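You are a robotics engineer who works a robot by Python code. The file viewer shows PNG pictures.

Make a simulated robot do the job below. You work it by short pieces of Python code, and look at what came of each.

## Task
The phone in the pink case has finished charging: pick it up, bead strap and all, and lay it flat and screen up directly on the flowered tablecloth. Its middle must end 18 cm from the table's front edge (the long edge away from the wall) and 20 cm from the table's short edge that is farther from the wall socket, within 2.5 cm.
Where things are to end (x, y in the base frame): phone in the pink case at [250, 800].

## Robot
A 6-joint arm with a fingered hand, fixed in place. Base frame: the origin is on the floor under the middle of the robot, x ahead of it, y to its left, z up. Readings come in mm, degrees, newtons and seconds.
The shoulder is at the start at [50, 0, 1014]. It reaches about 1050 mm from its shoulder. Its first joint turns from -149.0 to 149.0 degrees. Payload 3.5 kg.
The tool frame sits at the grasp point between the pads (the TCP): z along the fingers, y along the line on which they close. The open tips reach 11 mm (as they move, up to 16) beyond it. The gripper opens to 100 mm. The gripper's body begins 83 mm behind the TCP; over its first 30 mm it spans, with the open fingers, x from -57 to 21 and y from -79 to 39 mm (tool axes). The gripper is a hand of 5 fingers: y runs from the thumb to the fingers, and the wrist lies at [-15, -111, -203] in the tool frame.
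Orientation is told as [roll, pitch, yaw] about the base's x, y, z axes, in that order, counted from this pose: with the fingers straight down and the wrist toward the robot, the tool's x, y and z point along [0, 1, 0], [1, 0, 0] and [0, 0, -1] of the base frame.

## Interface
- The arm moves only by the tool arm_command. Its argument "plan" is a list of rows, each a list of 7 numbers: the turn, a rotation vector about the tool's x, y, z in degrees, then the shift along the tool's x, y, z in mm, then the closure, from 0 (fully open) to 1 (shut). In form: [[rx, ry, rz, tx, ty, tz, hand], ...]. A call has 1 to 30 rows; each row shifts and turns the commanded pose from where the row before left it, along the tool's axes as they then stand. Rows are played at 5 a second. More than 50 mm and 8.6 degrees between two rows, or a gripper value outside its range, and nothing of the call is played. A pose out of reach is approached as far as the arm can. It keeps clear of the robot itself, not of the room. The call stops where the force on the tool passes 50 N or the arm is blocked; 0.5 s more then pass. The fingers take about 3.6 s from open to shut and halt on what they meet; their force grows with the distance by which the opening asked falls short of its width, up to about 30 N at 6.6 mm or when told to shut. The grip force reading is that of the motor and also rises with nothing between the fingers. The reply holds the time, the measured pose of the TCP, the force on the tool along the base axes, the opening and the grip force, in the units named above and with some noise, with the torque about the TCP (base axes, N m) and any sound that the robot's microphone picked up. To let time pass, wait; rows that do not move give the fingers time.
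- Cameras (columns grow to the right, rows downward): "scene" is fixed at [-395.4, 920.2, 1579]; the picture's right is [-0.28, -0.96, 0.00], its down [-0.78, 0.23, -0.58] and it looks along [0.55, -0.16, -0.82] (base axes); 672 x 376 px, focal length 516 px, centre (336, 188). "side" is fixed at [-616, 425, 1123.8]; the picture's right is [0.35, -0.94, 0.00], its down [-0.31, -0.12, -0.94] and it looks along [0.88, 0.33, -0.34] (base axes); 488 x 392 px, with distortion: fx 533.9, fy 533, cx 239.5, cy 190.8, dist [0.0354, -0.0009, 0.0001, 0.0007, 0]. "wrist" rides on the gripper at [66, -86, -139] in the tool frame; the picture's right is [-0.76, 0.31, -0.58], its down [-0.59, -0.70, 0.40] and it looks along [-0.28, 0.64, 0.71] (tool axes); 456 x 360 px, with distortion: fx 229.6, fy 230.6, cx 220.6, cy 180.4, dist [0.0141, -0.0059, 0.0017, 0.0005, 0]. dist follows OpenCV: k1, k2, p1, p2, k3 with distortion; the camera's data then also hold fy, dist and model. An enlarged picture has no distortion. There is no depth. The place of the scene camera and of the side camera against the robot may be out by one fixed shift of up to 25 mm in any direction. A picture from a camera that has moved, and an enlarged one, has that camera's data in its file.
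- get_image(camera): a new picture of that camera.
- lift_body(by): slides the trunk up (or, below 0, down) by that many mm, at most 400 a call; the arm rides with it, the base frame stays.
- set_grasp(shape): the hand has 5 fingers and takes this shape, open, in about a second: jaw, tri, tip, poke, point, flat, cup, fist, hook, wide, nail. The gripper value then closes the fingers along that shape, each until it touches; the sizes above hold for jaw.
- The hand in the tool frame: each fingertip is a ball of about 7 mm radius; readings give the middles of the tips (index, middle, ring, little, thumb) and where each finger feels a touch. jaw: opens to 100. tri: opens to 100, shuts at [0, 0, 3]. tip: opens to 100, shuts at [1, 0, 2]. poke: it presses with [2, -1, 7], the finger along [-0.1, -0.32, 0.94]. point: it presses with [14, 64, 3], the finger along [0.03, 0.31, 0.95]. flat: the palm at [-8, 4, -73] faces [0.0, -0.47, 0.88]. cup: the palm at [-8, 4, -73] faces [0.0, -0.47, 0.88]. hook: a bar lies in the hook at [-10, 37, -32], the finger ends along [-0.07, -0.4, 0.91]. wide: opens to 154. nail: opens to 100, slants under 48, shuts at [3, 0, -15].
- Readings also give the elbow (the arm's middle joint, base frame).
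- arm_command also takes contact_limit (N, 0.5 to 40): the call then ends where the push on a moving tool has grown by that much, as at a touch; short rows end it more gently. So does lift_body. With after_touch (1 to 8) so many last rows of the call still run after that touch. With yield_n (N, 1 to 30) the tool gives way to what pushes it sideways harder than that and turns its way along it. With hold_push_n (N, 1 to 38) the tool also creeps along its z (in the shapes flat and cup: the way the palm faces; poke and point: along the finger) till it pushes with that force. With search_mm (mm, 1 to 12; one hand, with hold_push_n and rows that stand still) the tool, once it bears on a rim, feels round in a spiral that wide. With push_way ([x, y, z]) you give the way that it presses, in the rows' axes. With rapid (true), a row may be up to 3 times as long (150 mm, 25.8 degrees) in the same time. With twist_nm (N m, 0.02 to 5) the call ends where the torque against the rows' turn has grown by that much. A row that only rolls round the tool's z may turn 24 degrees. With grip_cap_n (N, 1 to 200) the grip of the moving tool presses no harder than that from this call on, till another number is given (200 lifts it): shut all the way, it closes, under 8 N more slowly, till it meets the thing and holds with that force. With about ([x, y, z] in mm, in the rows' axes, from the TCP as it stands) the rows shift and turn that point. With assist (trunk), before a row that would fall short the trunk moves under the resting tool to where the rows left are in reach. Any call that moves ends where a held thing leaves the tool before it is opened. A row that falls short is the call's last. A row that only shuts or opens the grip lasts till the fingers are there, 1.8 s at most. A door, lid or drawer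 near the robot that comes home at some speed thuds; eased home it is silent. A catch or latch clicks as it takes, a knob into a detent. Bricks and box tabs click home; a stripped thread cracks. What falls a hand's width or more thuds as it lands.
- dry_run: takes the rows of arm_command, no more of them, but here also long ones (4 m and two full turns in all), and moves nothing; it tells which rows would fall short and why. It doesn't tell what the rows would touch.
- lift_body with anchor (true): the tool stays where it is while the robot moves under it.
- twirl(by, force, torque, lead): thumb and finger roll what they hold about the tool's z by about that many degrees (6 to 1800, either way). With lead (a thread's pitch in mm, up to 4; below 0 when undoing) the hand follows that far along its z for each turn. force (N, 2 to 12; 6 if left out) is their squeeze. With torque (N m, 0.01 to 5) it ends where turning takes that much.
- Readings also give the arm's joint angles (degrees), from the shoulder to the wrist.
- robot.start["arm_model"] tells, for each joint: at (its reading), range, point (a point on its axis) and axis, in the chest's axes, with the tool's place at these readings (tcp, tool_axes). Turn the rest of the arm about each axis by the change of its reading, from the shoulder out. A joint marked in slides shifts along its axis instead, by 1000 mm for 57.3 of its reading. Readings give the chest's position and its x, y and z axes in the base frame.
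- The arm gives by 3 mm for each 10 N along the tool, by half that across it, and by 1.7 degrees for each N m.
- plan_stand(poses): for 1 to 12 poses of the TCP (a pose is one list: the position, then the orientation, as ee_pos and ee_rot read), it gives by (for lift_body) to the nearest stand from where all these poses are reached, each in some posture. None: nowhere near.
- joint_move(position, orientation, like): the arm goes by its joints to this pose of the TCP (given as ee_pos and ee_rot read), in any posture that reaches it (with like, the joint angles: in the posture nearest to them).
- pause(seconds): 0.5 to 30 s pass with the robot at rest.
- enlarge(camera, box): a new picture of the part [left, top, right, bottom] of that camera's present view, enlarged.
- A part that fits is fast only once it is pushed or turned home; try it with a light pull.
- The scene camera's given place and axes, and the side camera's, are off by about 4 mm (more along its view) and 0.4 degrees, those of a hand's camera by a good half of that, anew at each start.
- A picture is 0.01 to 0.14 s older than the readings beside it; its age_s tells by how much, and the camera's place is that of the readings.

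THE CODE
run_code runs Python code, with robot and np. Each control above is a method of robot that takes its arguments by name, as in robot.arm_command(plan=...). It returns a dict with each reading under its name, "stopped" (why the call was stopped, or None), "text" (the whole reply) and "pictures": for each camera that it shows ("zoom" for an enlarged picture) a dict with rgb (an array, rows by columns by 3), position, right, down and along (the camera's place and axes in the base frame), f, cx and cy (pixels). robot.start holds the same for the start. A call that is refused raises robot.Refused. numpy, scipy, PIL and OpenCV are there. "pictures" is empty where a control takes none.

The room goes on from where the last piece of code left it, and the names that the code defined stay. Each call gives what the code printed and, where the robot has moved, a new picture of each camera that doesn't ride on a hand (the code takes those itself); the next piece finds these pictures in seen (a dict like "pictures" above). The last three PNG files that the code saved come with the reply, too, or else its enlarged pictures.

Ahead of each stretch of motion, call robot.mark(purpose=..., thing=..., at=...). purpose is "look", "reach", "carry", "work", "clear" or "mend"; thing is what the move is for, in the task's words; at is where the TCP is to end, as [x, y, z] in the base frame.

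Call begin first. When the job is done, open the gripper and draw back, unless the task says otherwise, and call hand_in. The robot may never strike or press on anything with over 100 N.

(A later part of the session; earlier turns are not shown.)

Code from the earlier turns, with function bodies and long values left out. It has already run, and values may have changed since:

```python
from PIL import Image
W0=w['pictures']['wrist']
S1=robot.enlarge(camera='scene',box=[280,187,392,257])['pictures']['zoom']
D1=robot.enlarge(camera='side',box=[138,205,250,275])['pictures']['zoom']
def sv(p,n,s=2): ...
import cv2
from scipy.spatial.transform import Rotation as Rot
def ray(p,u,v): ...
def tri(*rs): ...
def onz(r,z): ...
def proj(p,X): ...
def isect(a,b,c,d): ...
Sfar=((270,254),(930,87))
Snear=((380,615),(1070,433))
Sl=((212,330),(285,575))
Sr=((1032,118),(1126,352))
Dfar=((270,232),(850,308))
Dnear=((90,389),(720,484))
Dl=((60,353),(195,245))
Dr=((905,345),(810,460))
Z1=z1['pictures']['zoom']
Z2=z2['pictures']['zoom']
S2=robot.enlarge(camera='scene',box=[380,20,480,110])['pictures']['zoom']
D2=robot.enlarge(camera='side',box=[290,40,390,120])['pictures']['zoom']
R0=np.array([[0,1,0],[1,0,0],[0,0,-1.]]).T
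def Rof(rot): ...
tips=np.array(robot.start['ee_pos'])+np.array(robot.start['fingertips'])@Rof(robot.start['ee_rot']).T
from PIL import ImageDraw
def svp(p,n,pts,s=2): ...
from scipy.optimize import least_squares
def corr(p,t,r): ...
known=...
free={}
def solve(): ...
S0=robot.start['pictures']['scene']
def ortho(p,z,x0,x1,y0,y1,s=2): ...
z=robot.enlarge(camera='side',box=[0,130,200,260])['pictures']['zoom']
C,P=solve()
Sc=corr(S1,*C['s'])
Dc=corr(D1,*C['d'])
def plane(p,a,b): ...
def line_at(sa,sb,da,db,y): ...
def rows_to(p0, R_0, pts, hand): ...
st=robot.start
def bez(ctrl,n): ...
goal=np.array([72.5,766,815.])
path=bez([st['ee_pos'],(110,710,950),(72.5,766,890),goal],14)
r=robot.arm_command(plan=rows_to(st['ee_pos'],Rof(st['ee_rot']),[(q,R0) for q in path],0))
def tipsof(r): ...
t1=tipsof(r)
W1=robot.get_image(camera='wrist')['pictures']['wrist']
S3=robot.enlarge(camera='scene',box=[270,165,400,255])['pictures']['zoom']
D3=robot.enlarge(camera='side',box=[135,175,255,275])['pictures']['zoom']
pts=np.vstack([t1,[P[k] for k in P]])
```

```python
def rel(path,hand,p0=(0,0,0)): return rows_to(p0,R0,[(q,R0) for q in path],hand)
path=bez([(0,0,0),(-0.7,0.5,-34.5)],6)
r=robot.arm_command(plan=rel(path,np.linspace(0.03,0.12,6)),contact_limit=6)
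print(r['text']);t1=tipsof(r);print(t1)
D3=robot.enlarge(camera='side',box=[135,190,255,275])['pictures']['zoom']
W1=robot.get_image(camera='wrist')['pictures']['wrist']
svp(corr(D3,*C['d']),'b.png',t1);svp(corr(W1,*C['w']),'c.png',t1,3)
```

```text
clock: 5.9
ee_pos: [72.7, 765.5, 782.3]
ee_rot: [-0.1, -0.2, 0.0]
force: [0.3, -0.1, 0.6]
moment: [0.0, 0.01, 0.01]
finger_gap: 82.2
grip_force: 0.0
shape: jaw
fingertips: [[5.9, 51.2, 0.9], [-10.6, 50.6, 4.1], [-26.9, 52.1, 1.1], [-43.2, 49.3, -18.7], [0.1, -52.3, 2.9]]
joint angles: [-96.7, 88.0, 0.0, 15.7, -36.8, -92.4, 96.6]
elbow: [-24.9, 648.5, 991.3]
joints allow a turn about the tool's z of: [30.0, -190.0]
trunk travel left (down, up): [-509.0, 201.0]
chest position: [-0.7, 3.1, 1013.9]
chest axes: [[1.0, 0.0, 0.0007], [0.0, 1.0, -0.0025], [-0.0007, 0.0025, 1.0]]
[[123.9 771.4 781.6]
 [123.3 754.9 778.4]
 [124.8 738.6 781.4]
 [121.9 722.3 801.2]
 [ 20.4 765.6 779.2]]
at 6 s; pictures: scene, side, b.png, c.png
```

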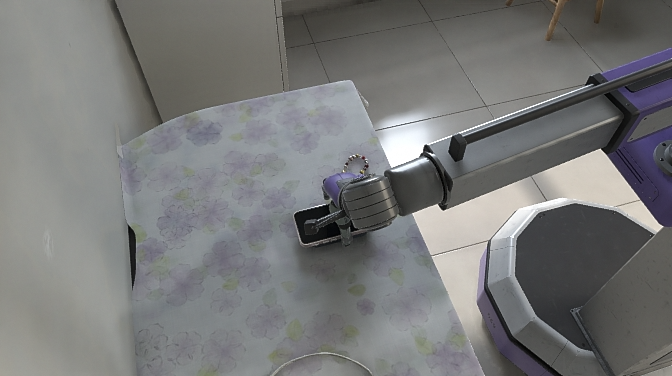

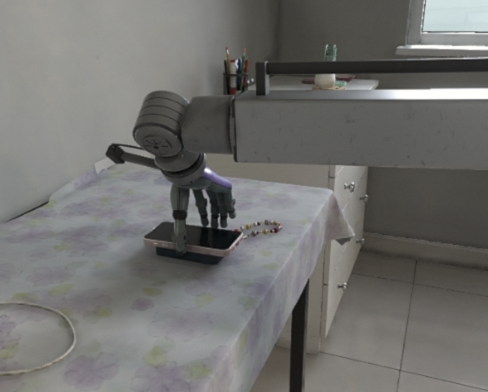

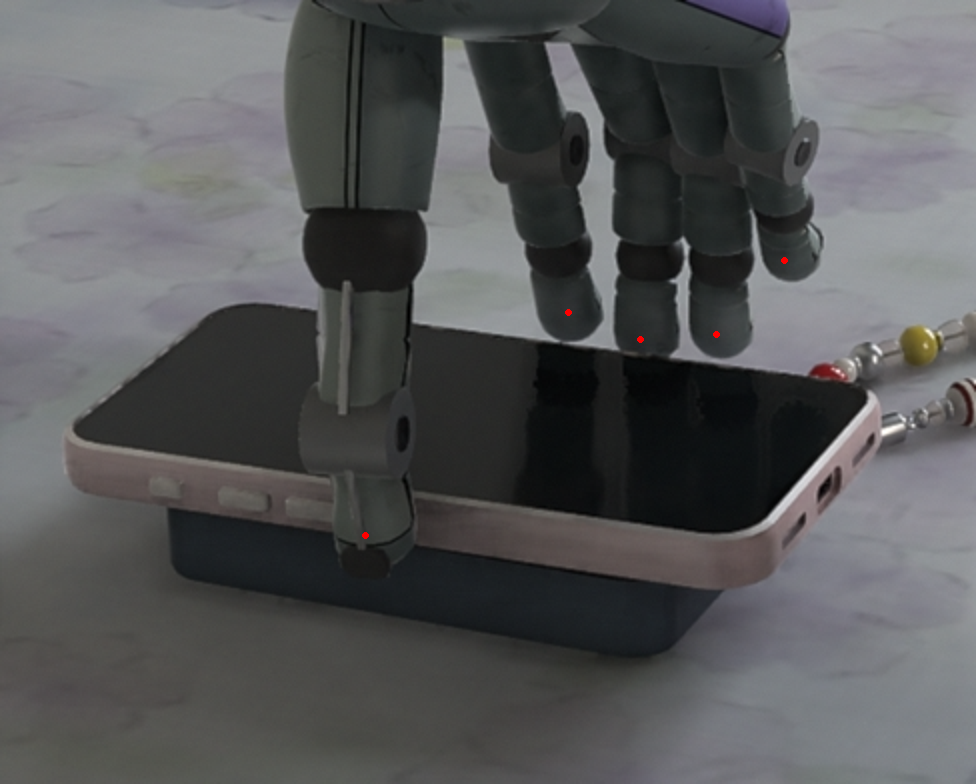

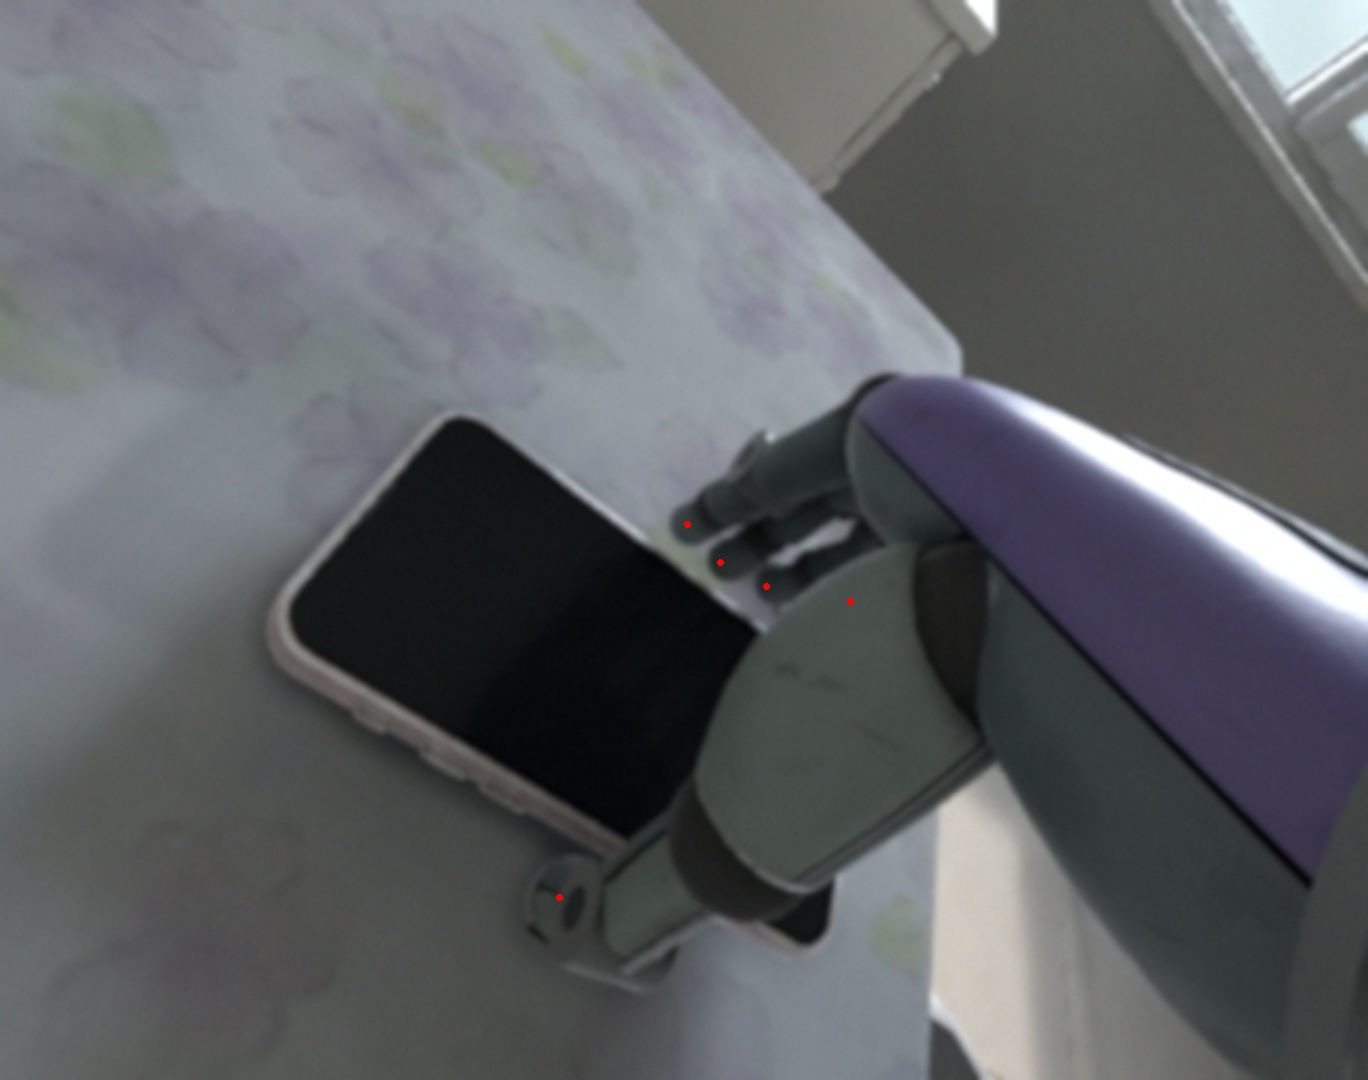

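```python
robot.mark(purpose='reach',thing='phone in the pink case',at=[72.5,765.5,778])
r=robot.arm_command(plan=[[0,0,0,0,0,4.2,0.15],[0,0,0,0,0,0,0.22],[0,0,0,0,0,0,1]],grip_cap_n=14)
print(r['text']);t1=tipsof(r);print(t1)
D3=robot.enlarge(camera='side',box=[135,190,255,275])['pictures']['zoom']
W1=robot.get_image(camera='wrist')['pictures']['wrist']
svp(corr(D3,*C['d']),'b.png',t1);svp(corr(W1,*C['w']),'c.png',t1,3)
```

```text
clock: 8.2
ee_pos: [71.7, 766.1, 778.0]
ee_rot: [-0.1, -0.1, 0.0]
force: [0.0, 0.2, -0.2]
mean force: [0.0, -0.06, 0.44]
moment: [0.02, -0.01, -0.01]
finger_gap: 68.9
grip_force: 14.1
shape: jaw
fingertips: [[6.2, 40.6, 4.0], [-10.9, 40.0, 3.1], [-27.0, 40.0, 0.1], [-44.2, 36.7, -14.0], [-0.5, -45.1, 4.0]]
touch: [[7.0, 35.0, -2.9], [-11.2, 35.2, 3.4], [-26.9, 35.2, 1.0], -, [0.0, -40.3, 3.0]]
joint angles: [-96.8, 87.6, 0.0, 15.7, -36.7, -92.1, 96.8]
elbow: [-27.4, 650.0, 986.1]
joints allow a turn about the tool's z of: [30.0, -190.0]
trunk travel left (down, up): [-509.0, 201.0]
chest position: [-0.7, 3.0, 1013.9]
chest axes: [[1.0, 0.0001, 0.0008], [-0.0001, 1.0, -0.0024], [-0.0008, 0.0024, 1.0]]
[[112.3 772.3 774.1]
 [111.7 755.2 775. ]
 [111.7 739.1 778. ]
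 [108.4 721.9 792.1]
 [ 26.6 765.6 773.9]]
at 8 s; pictures: scene, side, b.png, c.png
```

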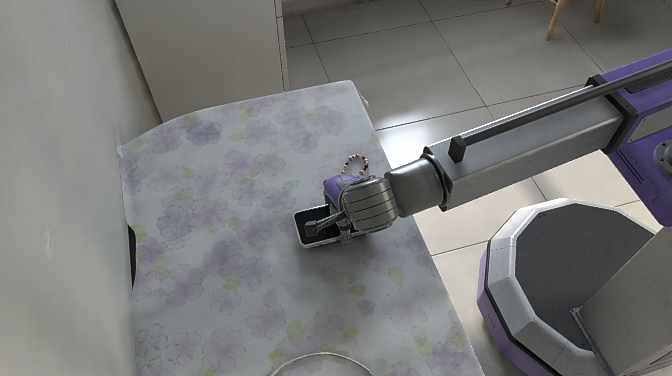

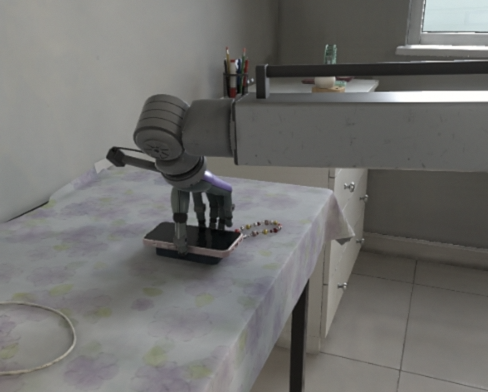

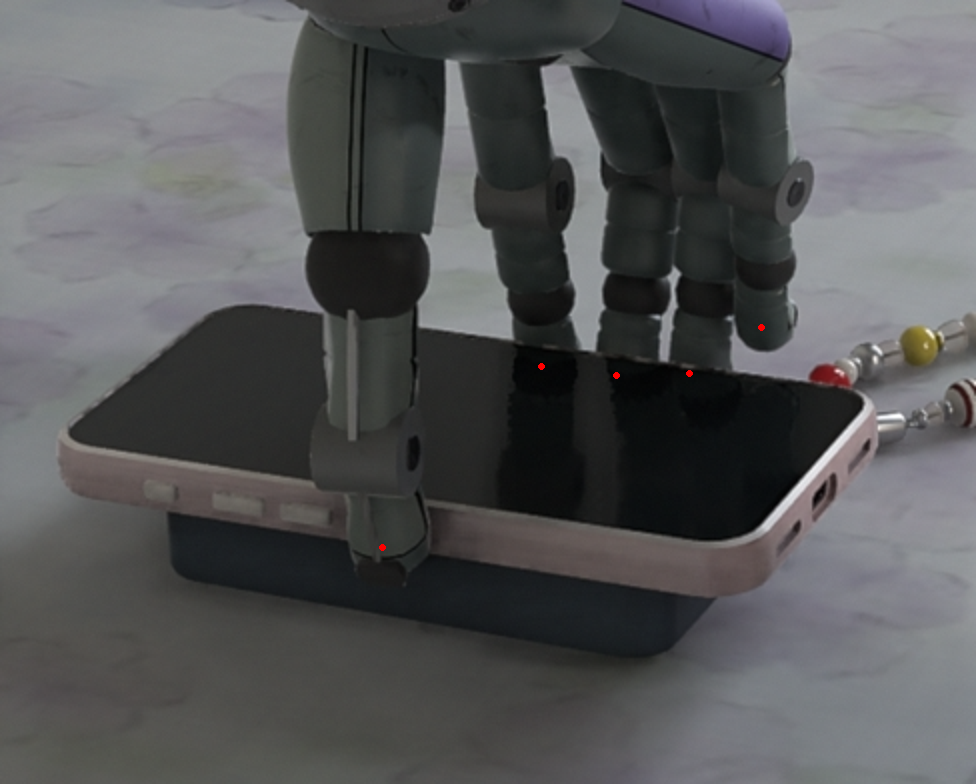

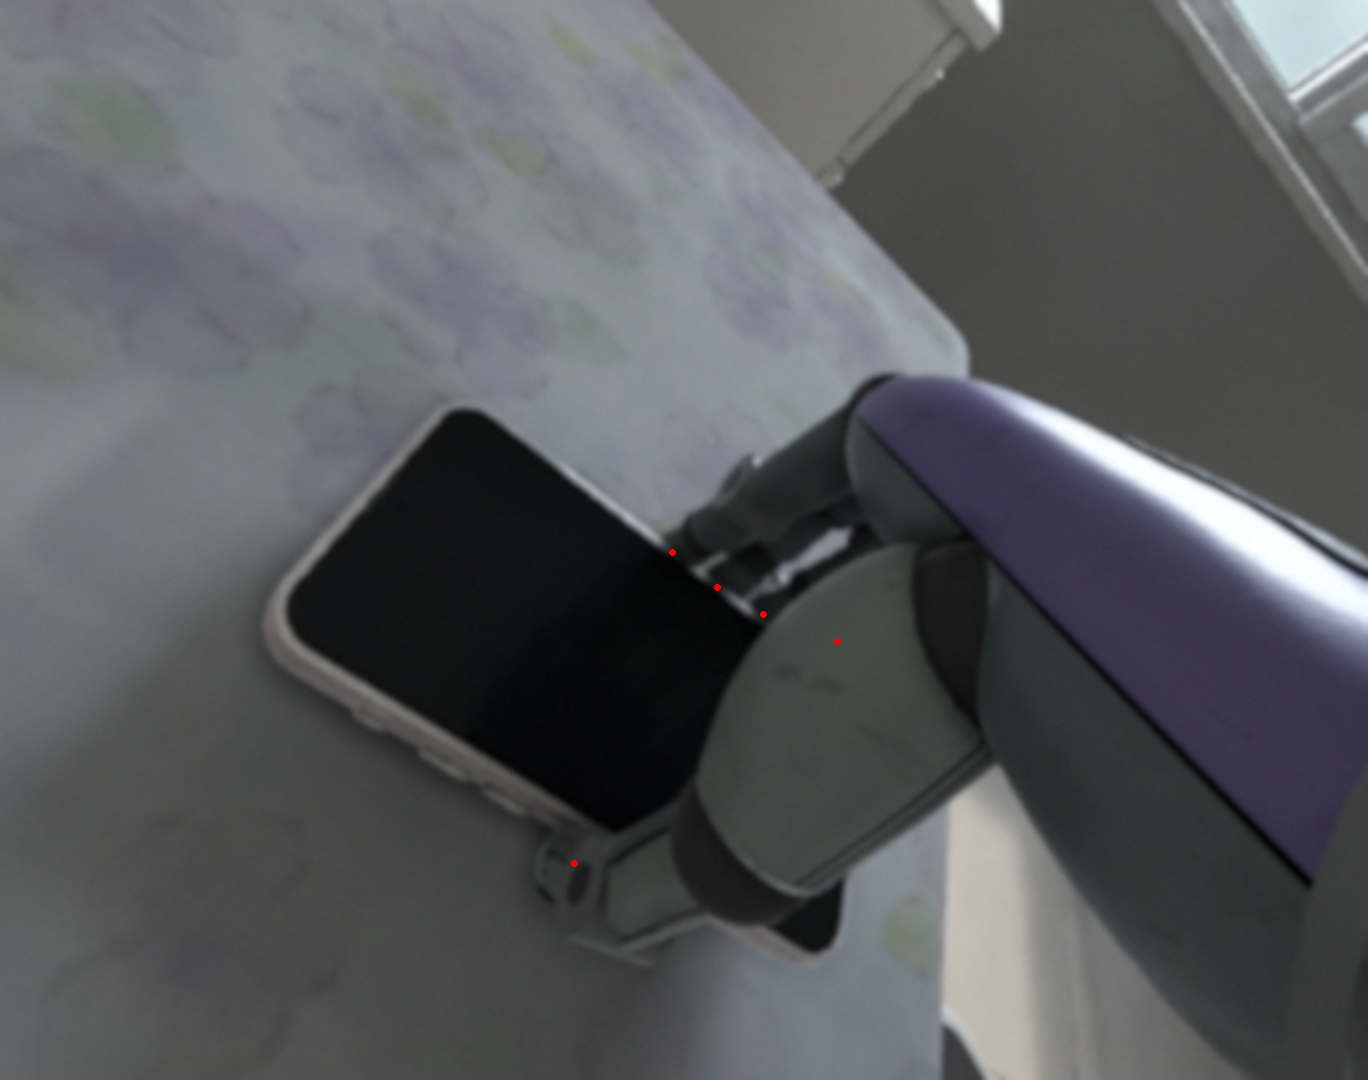

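```python
robot.mark(purpose='carry',thing='phone in the pink case',at=[252,798,761])
r=robot.arm_command(plan=rel([(0,0,2),(0,0,7),(0,0,14),(1,0,20)],1))
print(r['text']);t1=tipsof(r)
D3=robot.enlarge(camera='side',box=[130,180,295,280])['pictures']['zoom']
sv(D3,'b.png')
```

```text
clock: 9.5
ee_pos: [72.1, 767.4, 797.7]
ee_rot: [-0.1, -0.2, 0.0]
force: [0.2, 0.8, -2.1]
moment: [-0.03, 0.02, -0.02]
finger_gap: 67.7
grip_force: 14.2
shape: jaw
fingertips: [[6.5, 41.3, 3.7], [-11.3, 41.3, 3.8], [-27.5, 40.9, 0.4], [-44.2, 36.7, -14.0], [-0.5, -45.1, 4.0]]
touch: [[5.8, 36.3, -2.5], [-11.1, 35.7, 4.5], [-27.8, 36.5, -0.2], -, [0.0, -40.1, 2.9]]
joint angles: [-96.7, 89.1, 0.0, 15.7, -36.8, -93.3, 95.9]
elbow: [-29.4, 648.8, 1006.9]
joints allow a turn about the tool's z of: [30.0, -190.0]
trunk travel left (down, up): [-509.0, 201.0]
chest position: [-0.6, 3.2, 1013.9]
chest axes: [[1.0, 0.0, 0.0007], [0.0, 1.0, -0.0026], [-0.0007, 0.0026, 1.0]]
at 10 s; pictures: scene, side, b.png
```

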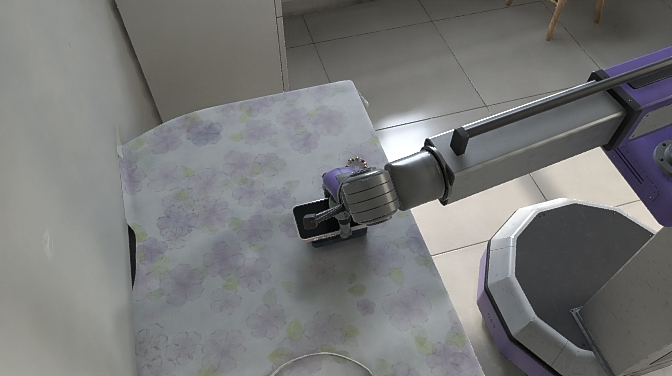

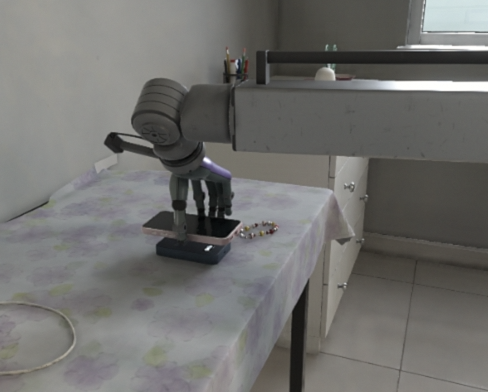

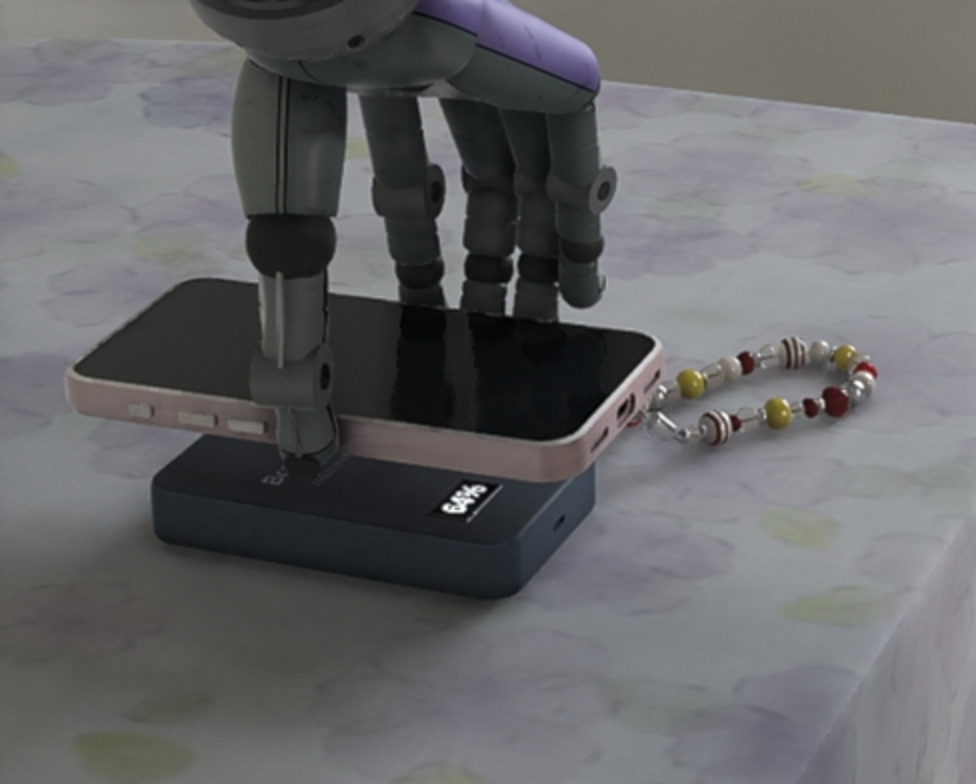

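```python
p0=np.array([72.3,767,797.8])
path=bez([p0,(95,766,895),(235,762,915),(315,766,885)],16)
r=robot.arm_command(plan=rel(path,1,p0))
print(r['text'])
D3=robot.enlarge(camera='side',box=[170,110,340,260])['pictures']['zoom']
S3=robot.enlarge(camera='scene',box=[220,50,400,180])['pictures']['zoom']
W1=robot.get_image(camera='wrist')['pictures']['wrist']
sv(S3,'a.png');sv(D3,'b.png');sv(W1,'c.png')
```

```text
clock: 13.3
ee_pos: [316.5, 765.1, 884.3]
ee_rot: [-0.1, -0.1, 0.0]
force: [0.4, 0.8, -2.2]
moment: [0.01, 0.01, -0.01]
finger_gap: 67.7
grip_force: 14.3
shape: jaw
fingertips: [[6.5, 41.3, 3.7], [-11.3, 41.3, 3.8], [-27.5, 40.9, 0.4], [-44.2, 36.7, -14.0], [-0.9, -44.9, 2.9]]
touch: [[6.5, 35.4, -2.8], [-10.9, 35.9, 3.8], [-27.0, 35.9, 0.7], -, [-1.3, -39.7, 2.9]]
joint angles: [-78.3, 95.6, 0.0, 16.4, -36.1, -87.5, 77.2]
elbow: [186.7, 649.6, 1076.5]
joints allow a turn about the tool's z of: [20.0, -140.0]
trunk travel left (down, up): [-509.0, 201.0]
chest position: [0.2, 2.4, 1014.1]
chest axes: [[1.0, 0.0, 0.0001], [0.0, 1.0, -0.0026], [-0.0001, 0.0026, 1.0]]
at 13 s; pictures: scene, side, a.png, b.png, c.png
```

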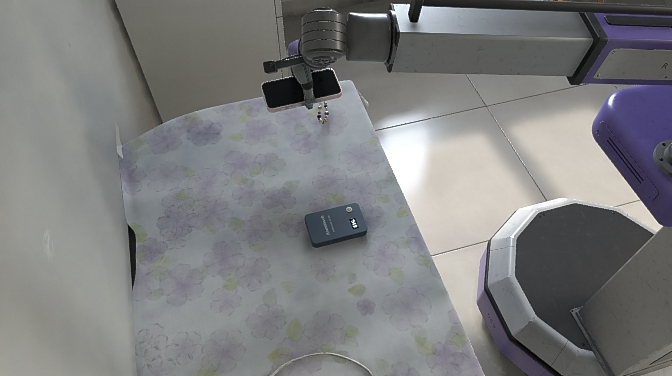

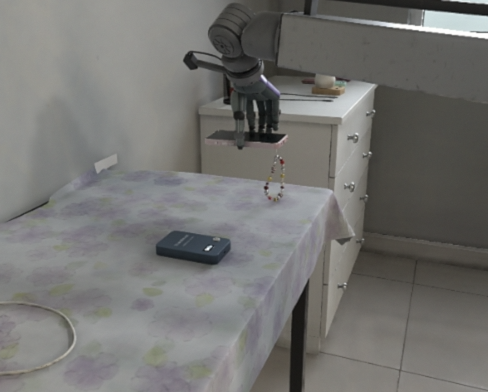

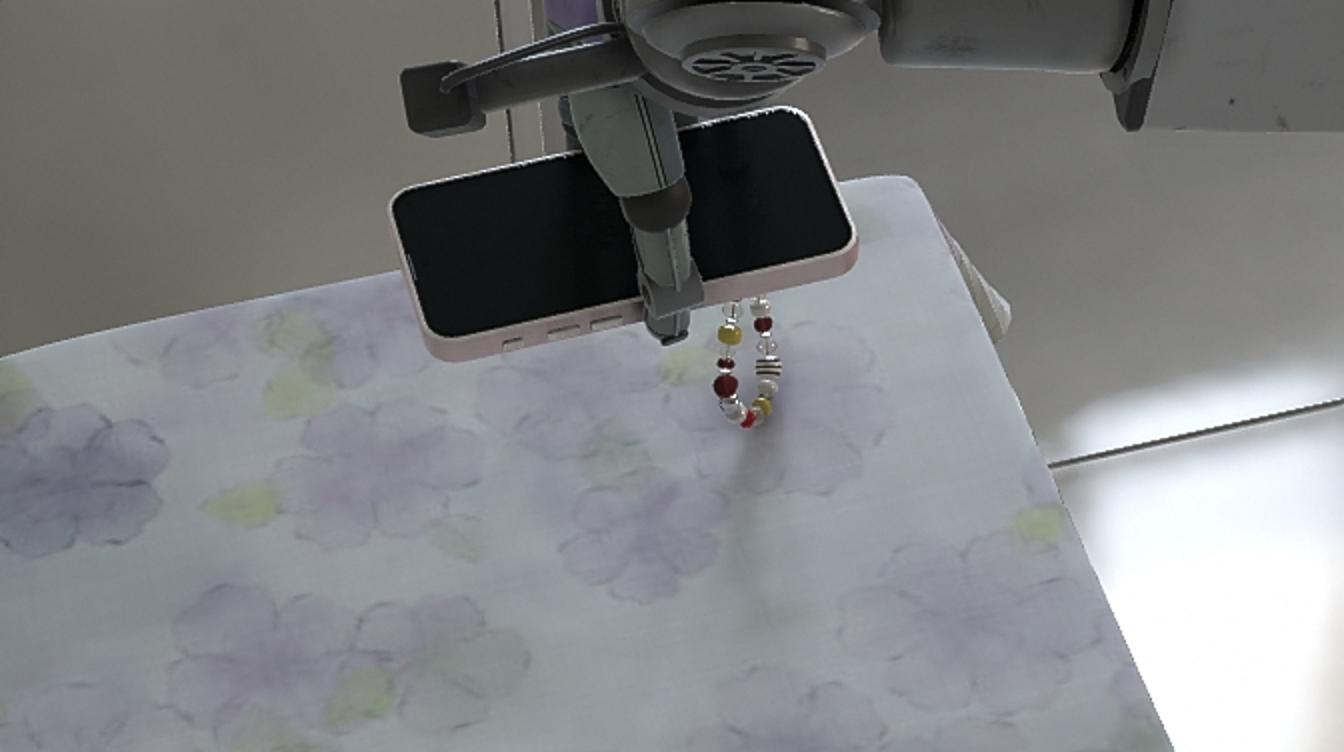

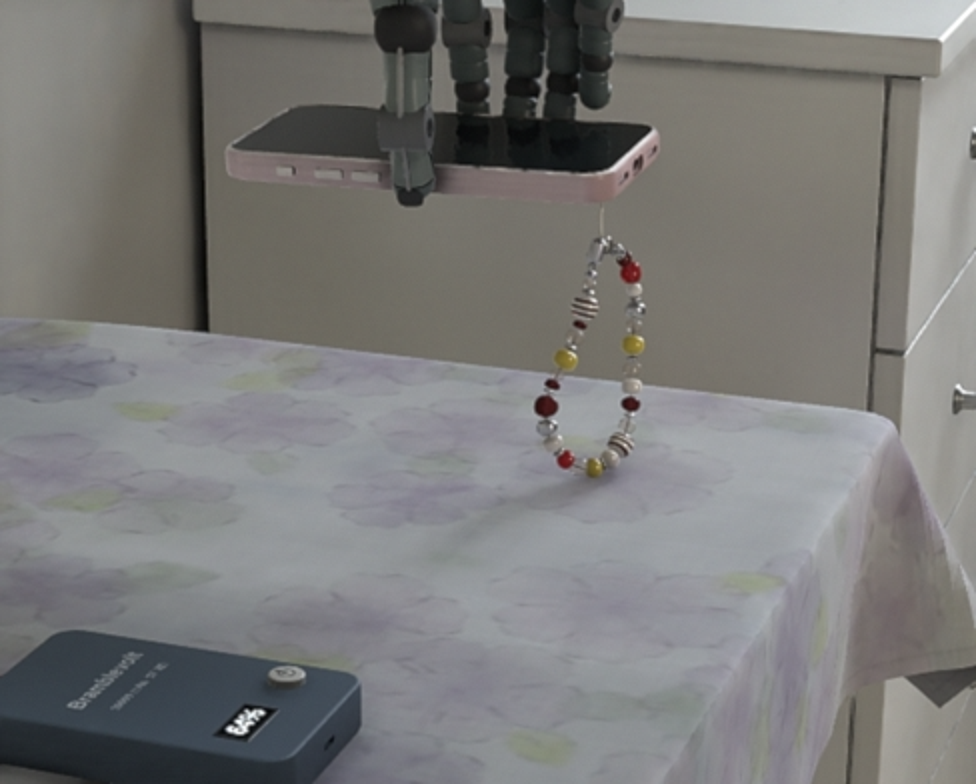

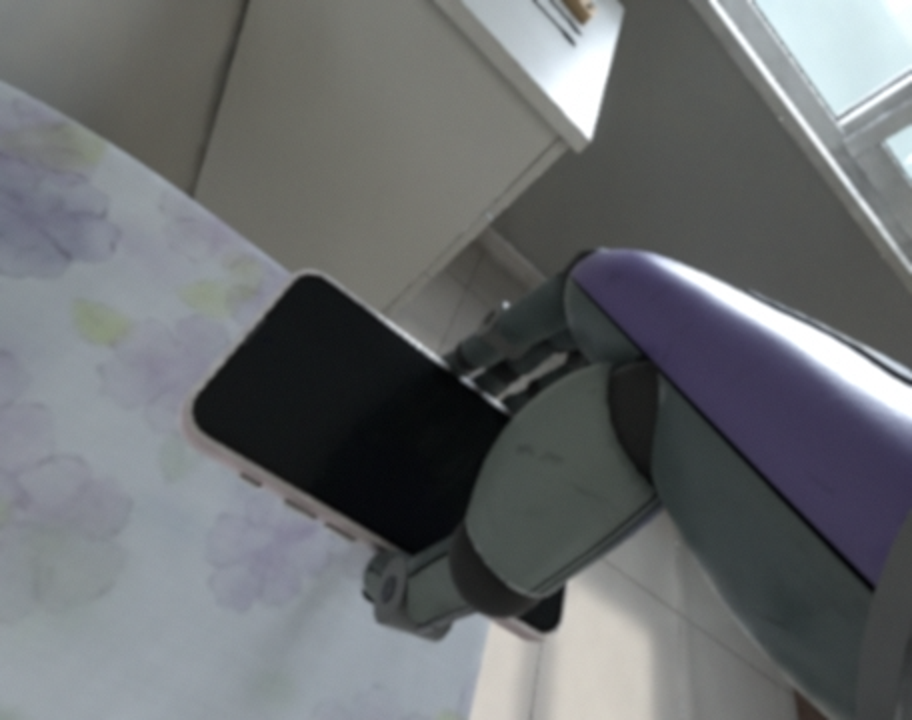

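```python
p0=np.array([315.5,765.7,884.7])
path=bez([p0,(312,767,835),(254,797,835),(252,797.5,772)],14)
r=robot.arm_command(plan=rel(path,1,p0))
print(r['text'])
D3=robot.enlarge(camera='side',box=[160,155,310,245])['pictures']['zoom']
S3=robot.enlarge(camera='scene',box=[220,80,380,190])['pictures']['zoom']
W1=robot.get_image(camera='wrist')['pictures']['wrist']
sv(S3,'a.png');sv(D3,'b.png');sv(W1,'c.png')
```

```text
clock: 17.7
ee_pos: [252.4, 796.0, 770.7]
ee_rot: [-0.1, -0.2, 0.0]
force: [0.4, -0.4, -2.3]
moment: [-0.02, -0.01, 0.04]
finger_gap: 66.7
grip_force: 13.8
shape: jaw
fingertips: [[6.5, 41.3, 3.7], [-11.3, 41.3, 3.8], [-27.5, 40.9, 0.4], [-44.2, 36.7, -14.0], [-0.9, -44.9, 2.9]]
touch: [[6.4, 35.7, -1.4], [-10.9, 35.5, 3.4], [-27.2, 36.0, 0.4], -, [-0.5, -40.3, 2.5]]
joint angles: [-83.3, 87.2, 0.0, 17.5, -37.0, -83.7, 86.3]
elbow: [130.2, 678.9, 982.2]
joints allow a turn about the tool's z of: [10.0, -150.0]
trunk travel left (down, up): [-509.0, 201.0]
chest position: [0.0, 2.5, 1014.1]
chest axes: [[1.0, 0.0, 0.0003], [0.0, 1.0, -0.0027], [-0.0003, 0.0027, 1.0]]
at 18 s; pictures: scene, side, a.png, b.png, c.png
```

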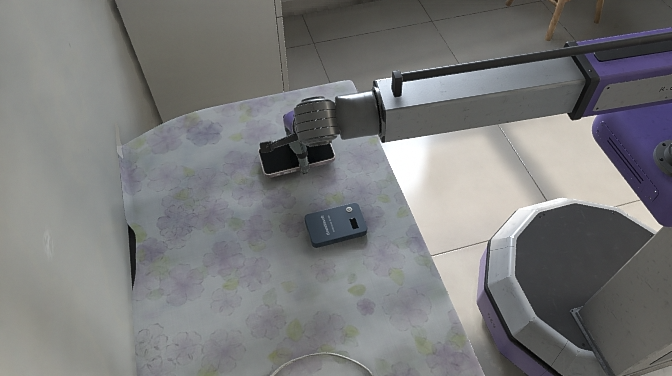

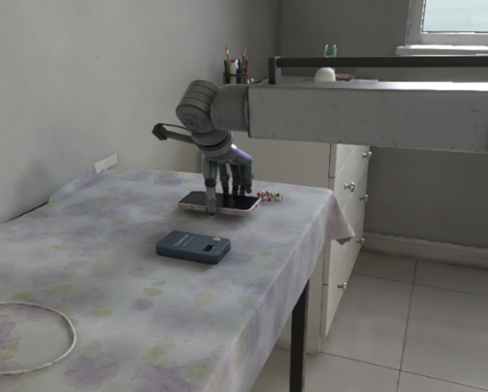

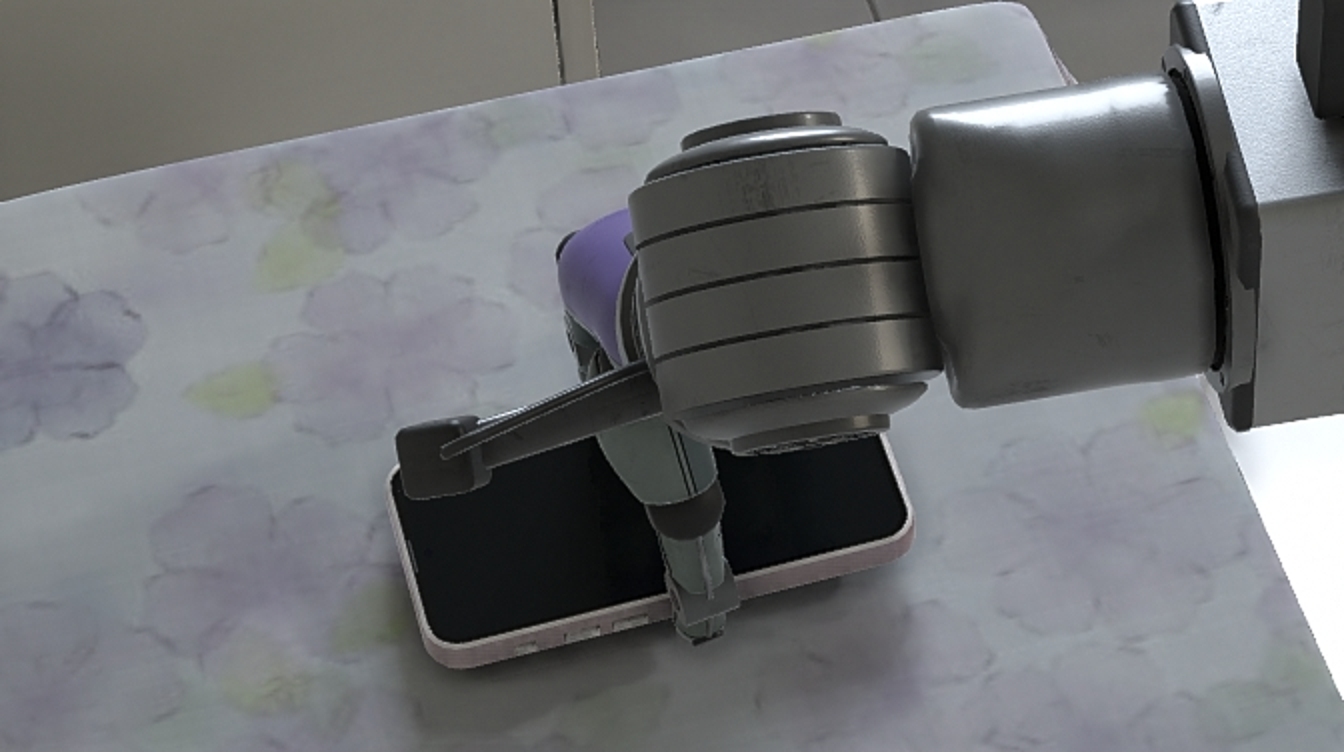

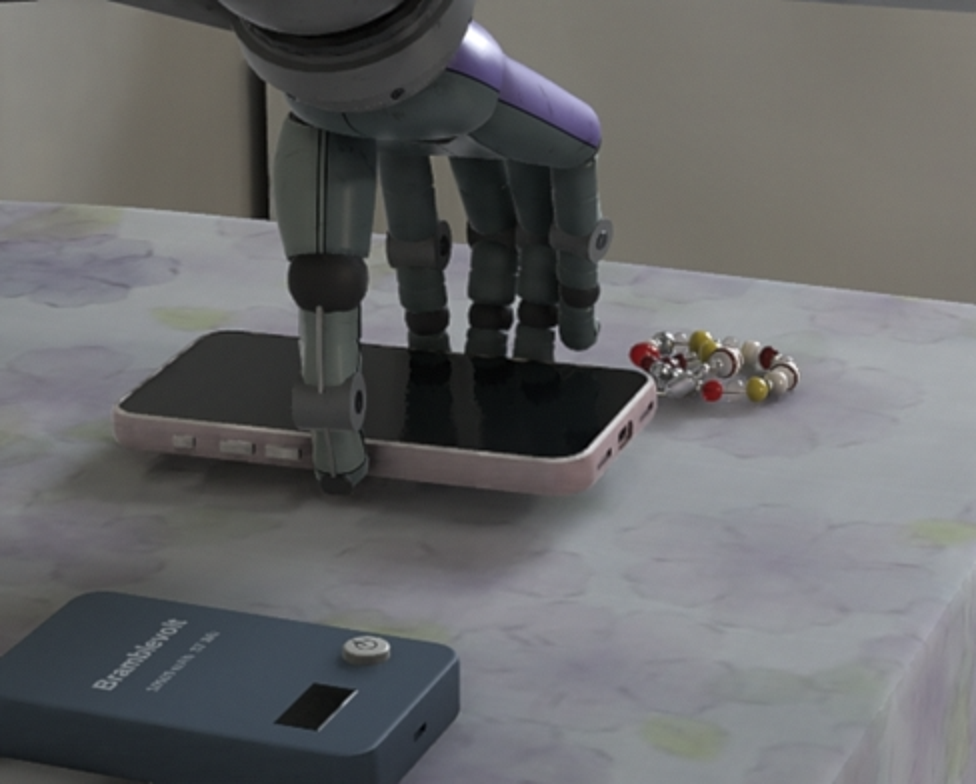

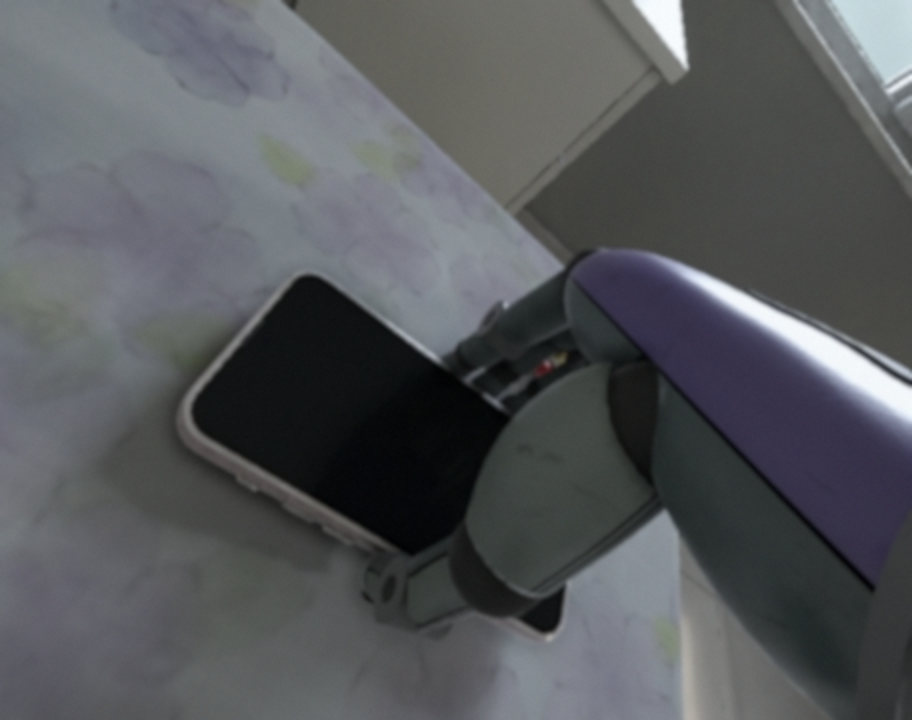

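```python
r=robot.arm_command(plan=[[0,0,0,0,0,d,1] for d in (2,2,2,1.2,1,1,1,1,1,1,1,1)],contact_limit=3)
print(r['text'])
D3=robot.enlarge(camera='side',box=[170,165,295,235])['pictures']['zoom']
sv(D3,'b.png')
```

```text
clock: 20.1
ee_pos: [252.2, 797.1, 761.8]
ee_rot: [-0.1, 0.0, 0.0]
force: [-1.5, -0.9, -0.7]
moment: [-0.01, 0.12, 0.06]
finger_gap: 65.0
grip_force: 14.3
shape: jaw
fingertips: [[6.7, 39.7, 2.8], [-11.3, 41.3, 3.8], [-27.5, 40.9, 0.4], [-42.7, 33.8, -12.6], [-0.7, -44.6, 3.4]]
touch: [[5.8, 36.2, -1.0], [-11.0, 36.1, 4.2], [-27.1, 35.2, 0.7], -, [-0.1, -40.3, 3.1]]
joint angles: [-83.3, 86.6, 0.0, 17.6, -36.9, -83.2, 86.6]
elbow: [131.3, 679.8, 975.9]
joints allow a turn about the tool's z of: [10.0, -150.0]
trunk travel left (down, up): [-509.0, 201.0]
chest position: [-0.1, 2.3, 1014.1]
chest axes: [[1.0, 0.0, 0.0004], [0.0, 1.0, -0.0025], [-0.0004, 0.0025, 1.0]]
stopped in row 9: the force on the tool changed by as much as was asked; the commanded pose now lies on the row's line, as far along as the tool got
at 20 s; pictures: scene, side, b.png
```

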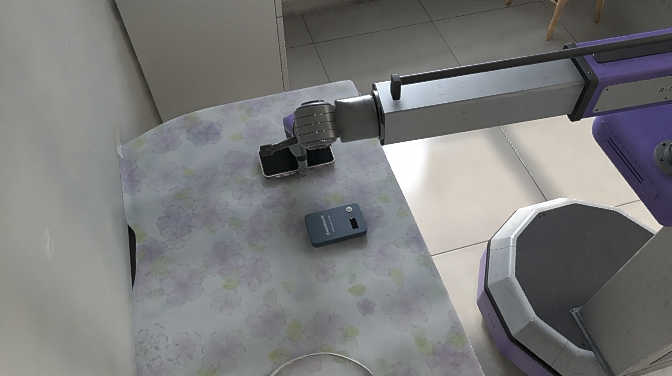

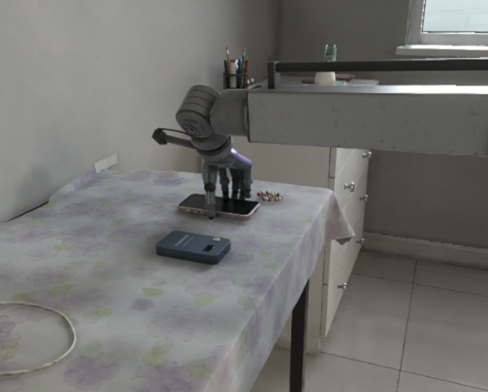

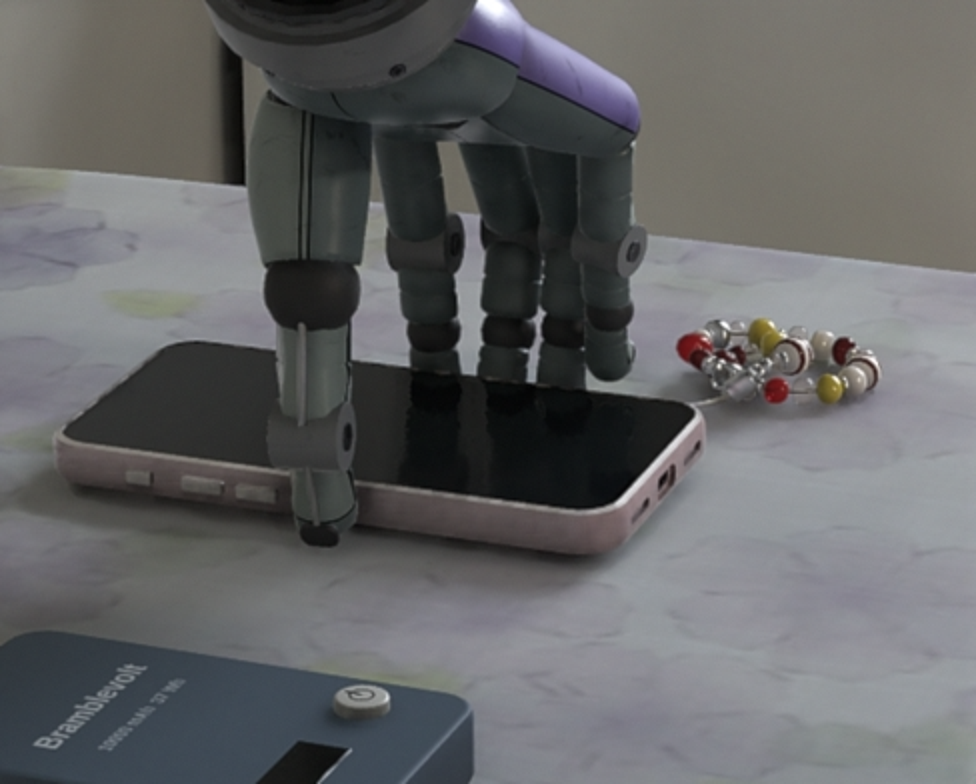

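```python
robot.mark(purpose='clear',thing='phone in the pink case',at=[235,715,930])
r=robot.arm_command(plan=[[0,0,0,0,0,0,h] for h in (0.26,0.2,0.13)])
print(r['text'])
if r['finger_gap']>76 and not r['stopped']:
    p0=np.array([252,797.3,762])
    path=bez([p0,(252,797.3,850),(248,780,895),(235,715,930)],12)
    r=robot.arm_command(plan=rel(path,np.clip(np.linspace(0.11,-0.1,12),0,1),p0))
    print(r['text'])
D3=robot.enlarge(camera='side',box=[170,165,295,235])['pictures']['zoom']
S3=robot.enlarge(camera='scene',box=[230,100,370,190])['pictures']['zoom']
sv(S3,'a.png');sv(D3,'b.png')
Sn=robot.get_image(camera='scene')['pictures']['scene']
ortho(corr(Sn,*C['s']),761,0,500,580,1000,2).save('c.png')
```

```text
clock: 22.1
ee_pos: [252.5, 797.2, 761.8]
ee_rot: [-0.1, -0.1, 0.0]
force: [-0.8, 0.1, 1.4]
mean force: [-0.34, -0.14, -0.25]
moment: [0.02, -0.02, 0.0]
finger_gap: 89.0
grip_force: 0.0
shape: jaw
fingertips: [[6.9, 49.9, 2.0], [-10.8, 50.4, 4.5], [-28.4, 50.5, -0.4], [-43.0, 49.4, -17.9], [0.0, -51.4, 3.2]]
joint angles: [-83.3, 86.6, 0.0, 17.6, -37.0, -83.2, 86.7]
elbow: [131.3, 679.8, 975.9]
joints allow a turn about the tool's z of: [10.0, -150.0]
trunk travel left (down, up): [-509.0, 201.0]
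chest position: [0.0, 2.3, 1014.1]
chest axes: [[1.0, 0.0, 0.0003], [0.0, 1.0, -0.0025], [-0.0003, 0.0025, 1.0]]
clock: 24.8
ee_pos: [235.3, 713.8, 930.2]
ee_rot: [-0.1, -0.1, 0.0]
force: [1.1, -0.1, -0.4]
moment: [0.02, 0.0, -0.01]
finger_gap: 98.9
grip_force: 0.1
shape: jaw
fingertips: [[5.7, 55.6, 1.0], [-11.9, 56.4, 4.3], [-28.9, 57.6, 0.3], [-42.6, 53.8, -21.3], [-1.0, -57.7, 2.6]]
joint angles: [-83.9, 99.8, 0.0, 13.2, -36.9, -94.1, 79.3]
elbow: [112.0, 598.2, 1119.4]
joints allow a turn about the tool's z of: [30.0, -130.0]
trunk travel left (down, up): [-509.0, 201.0]
chest position: [-0.1, 2.0, 1014.1]
chest axes: [[1.0, 0.0, 0.0004], [0.0, 1.0, -0.0023], [-0.0004, 0.0023, 1.0]]
at 25 s; pictures: scene, side, a.png, b.png, c.png
```

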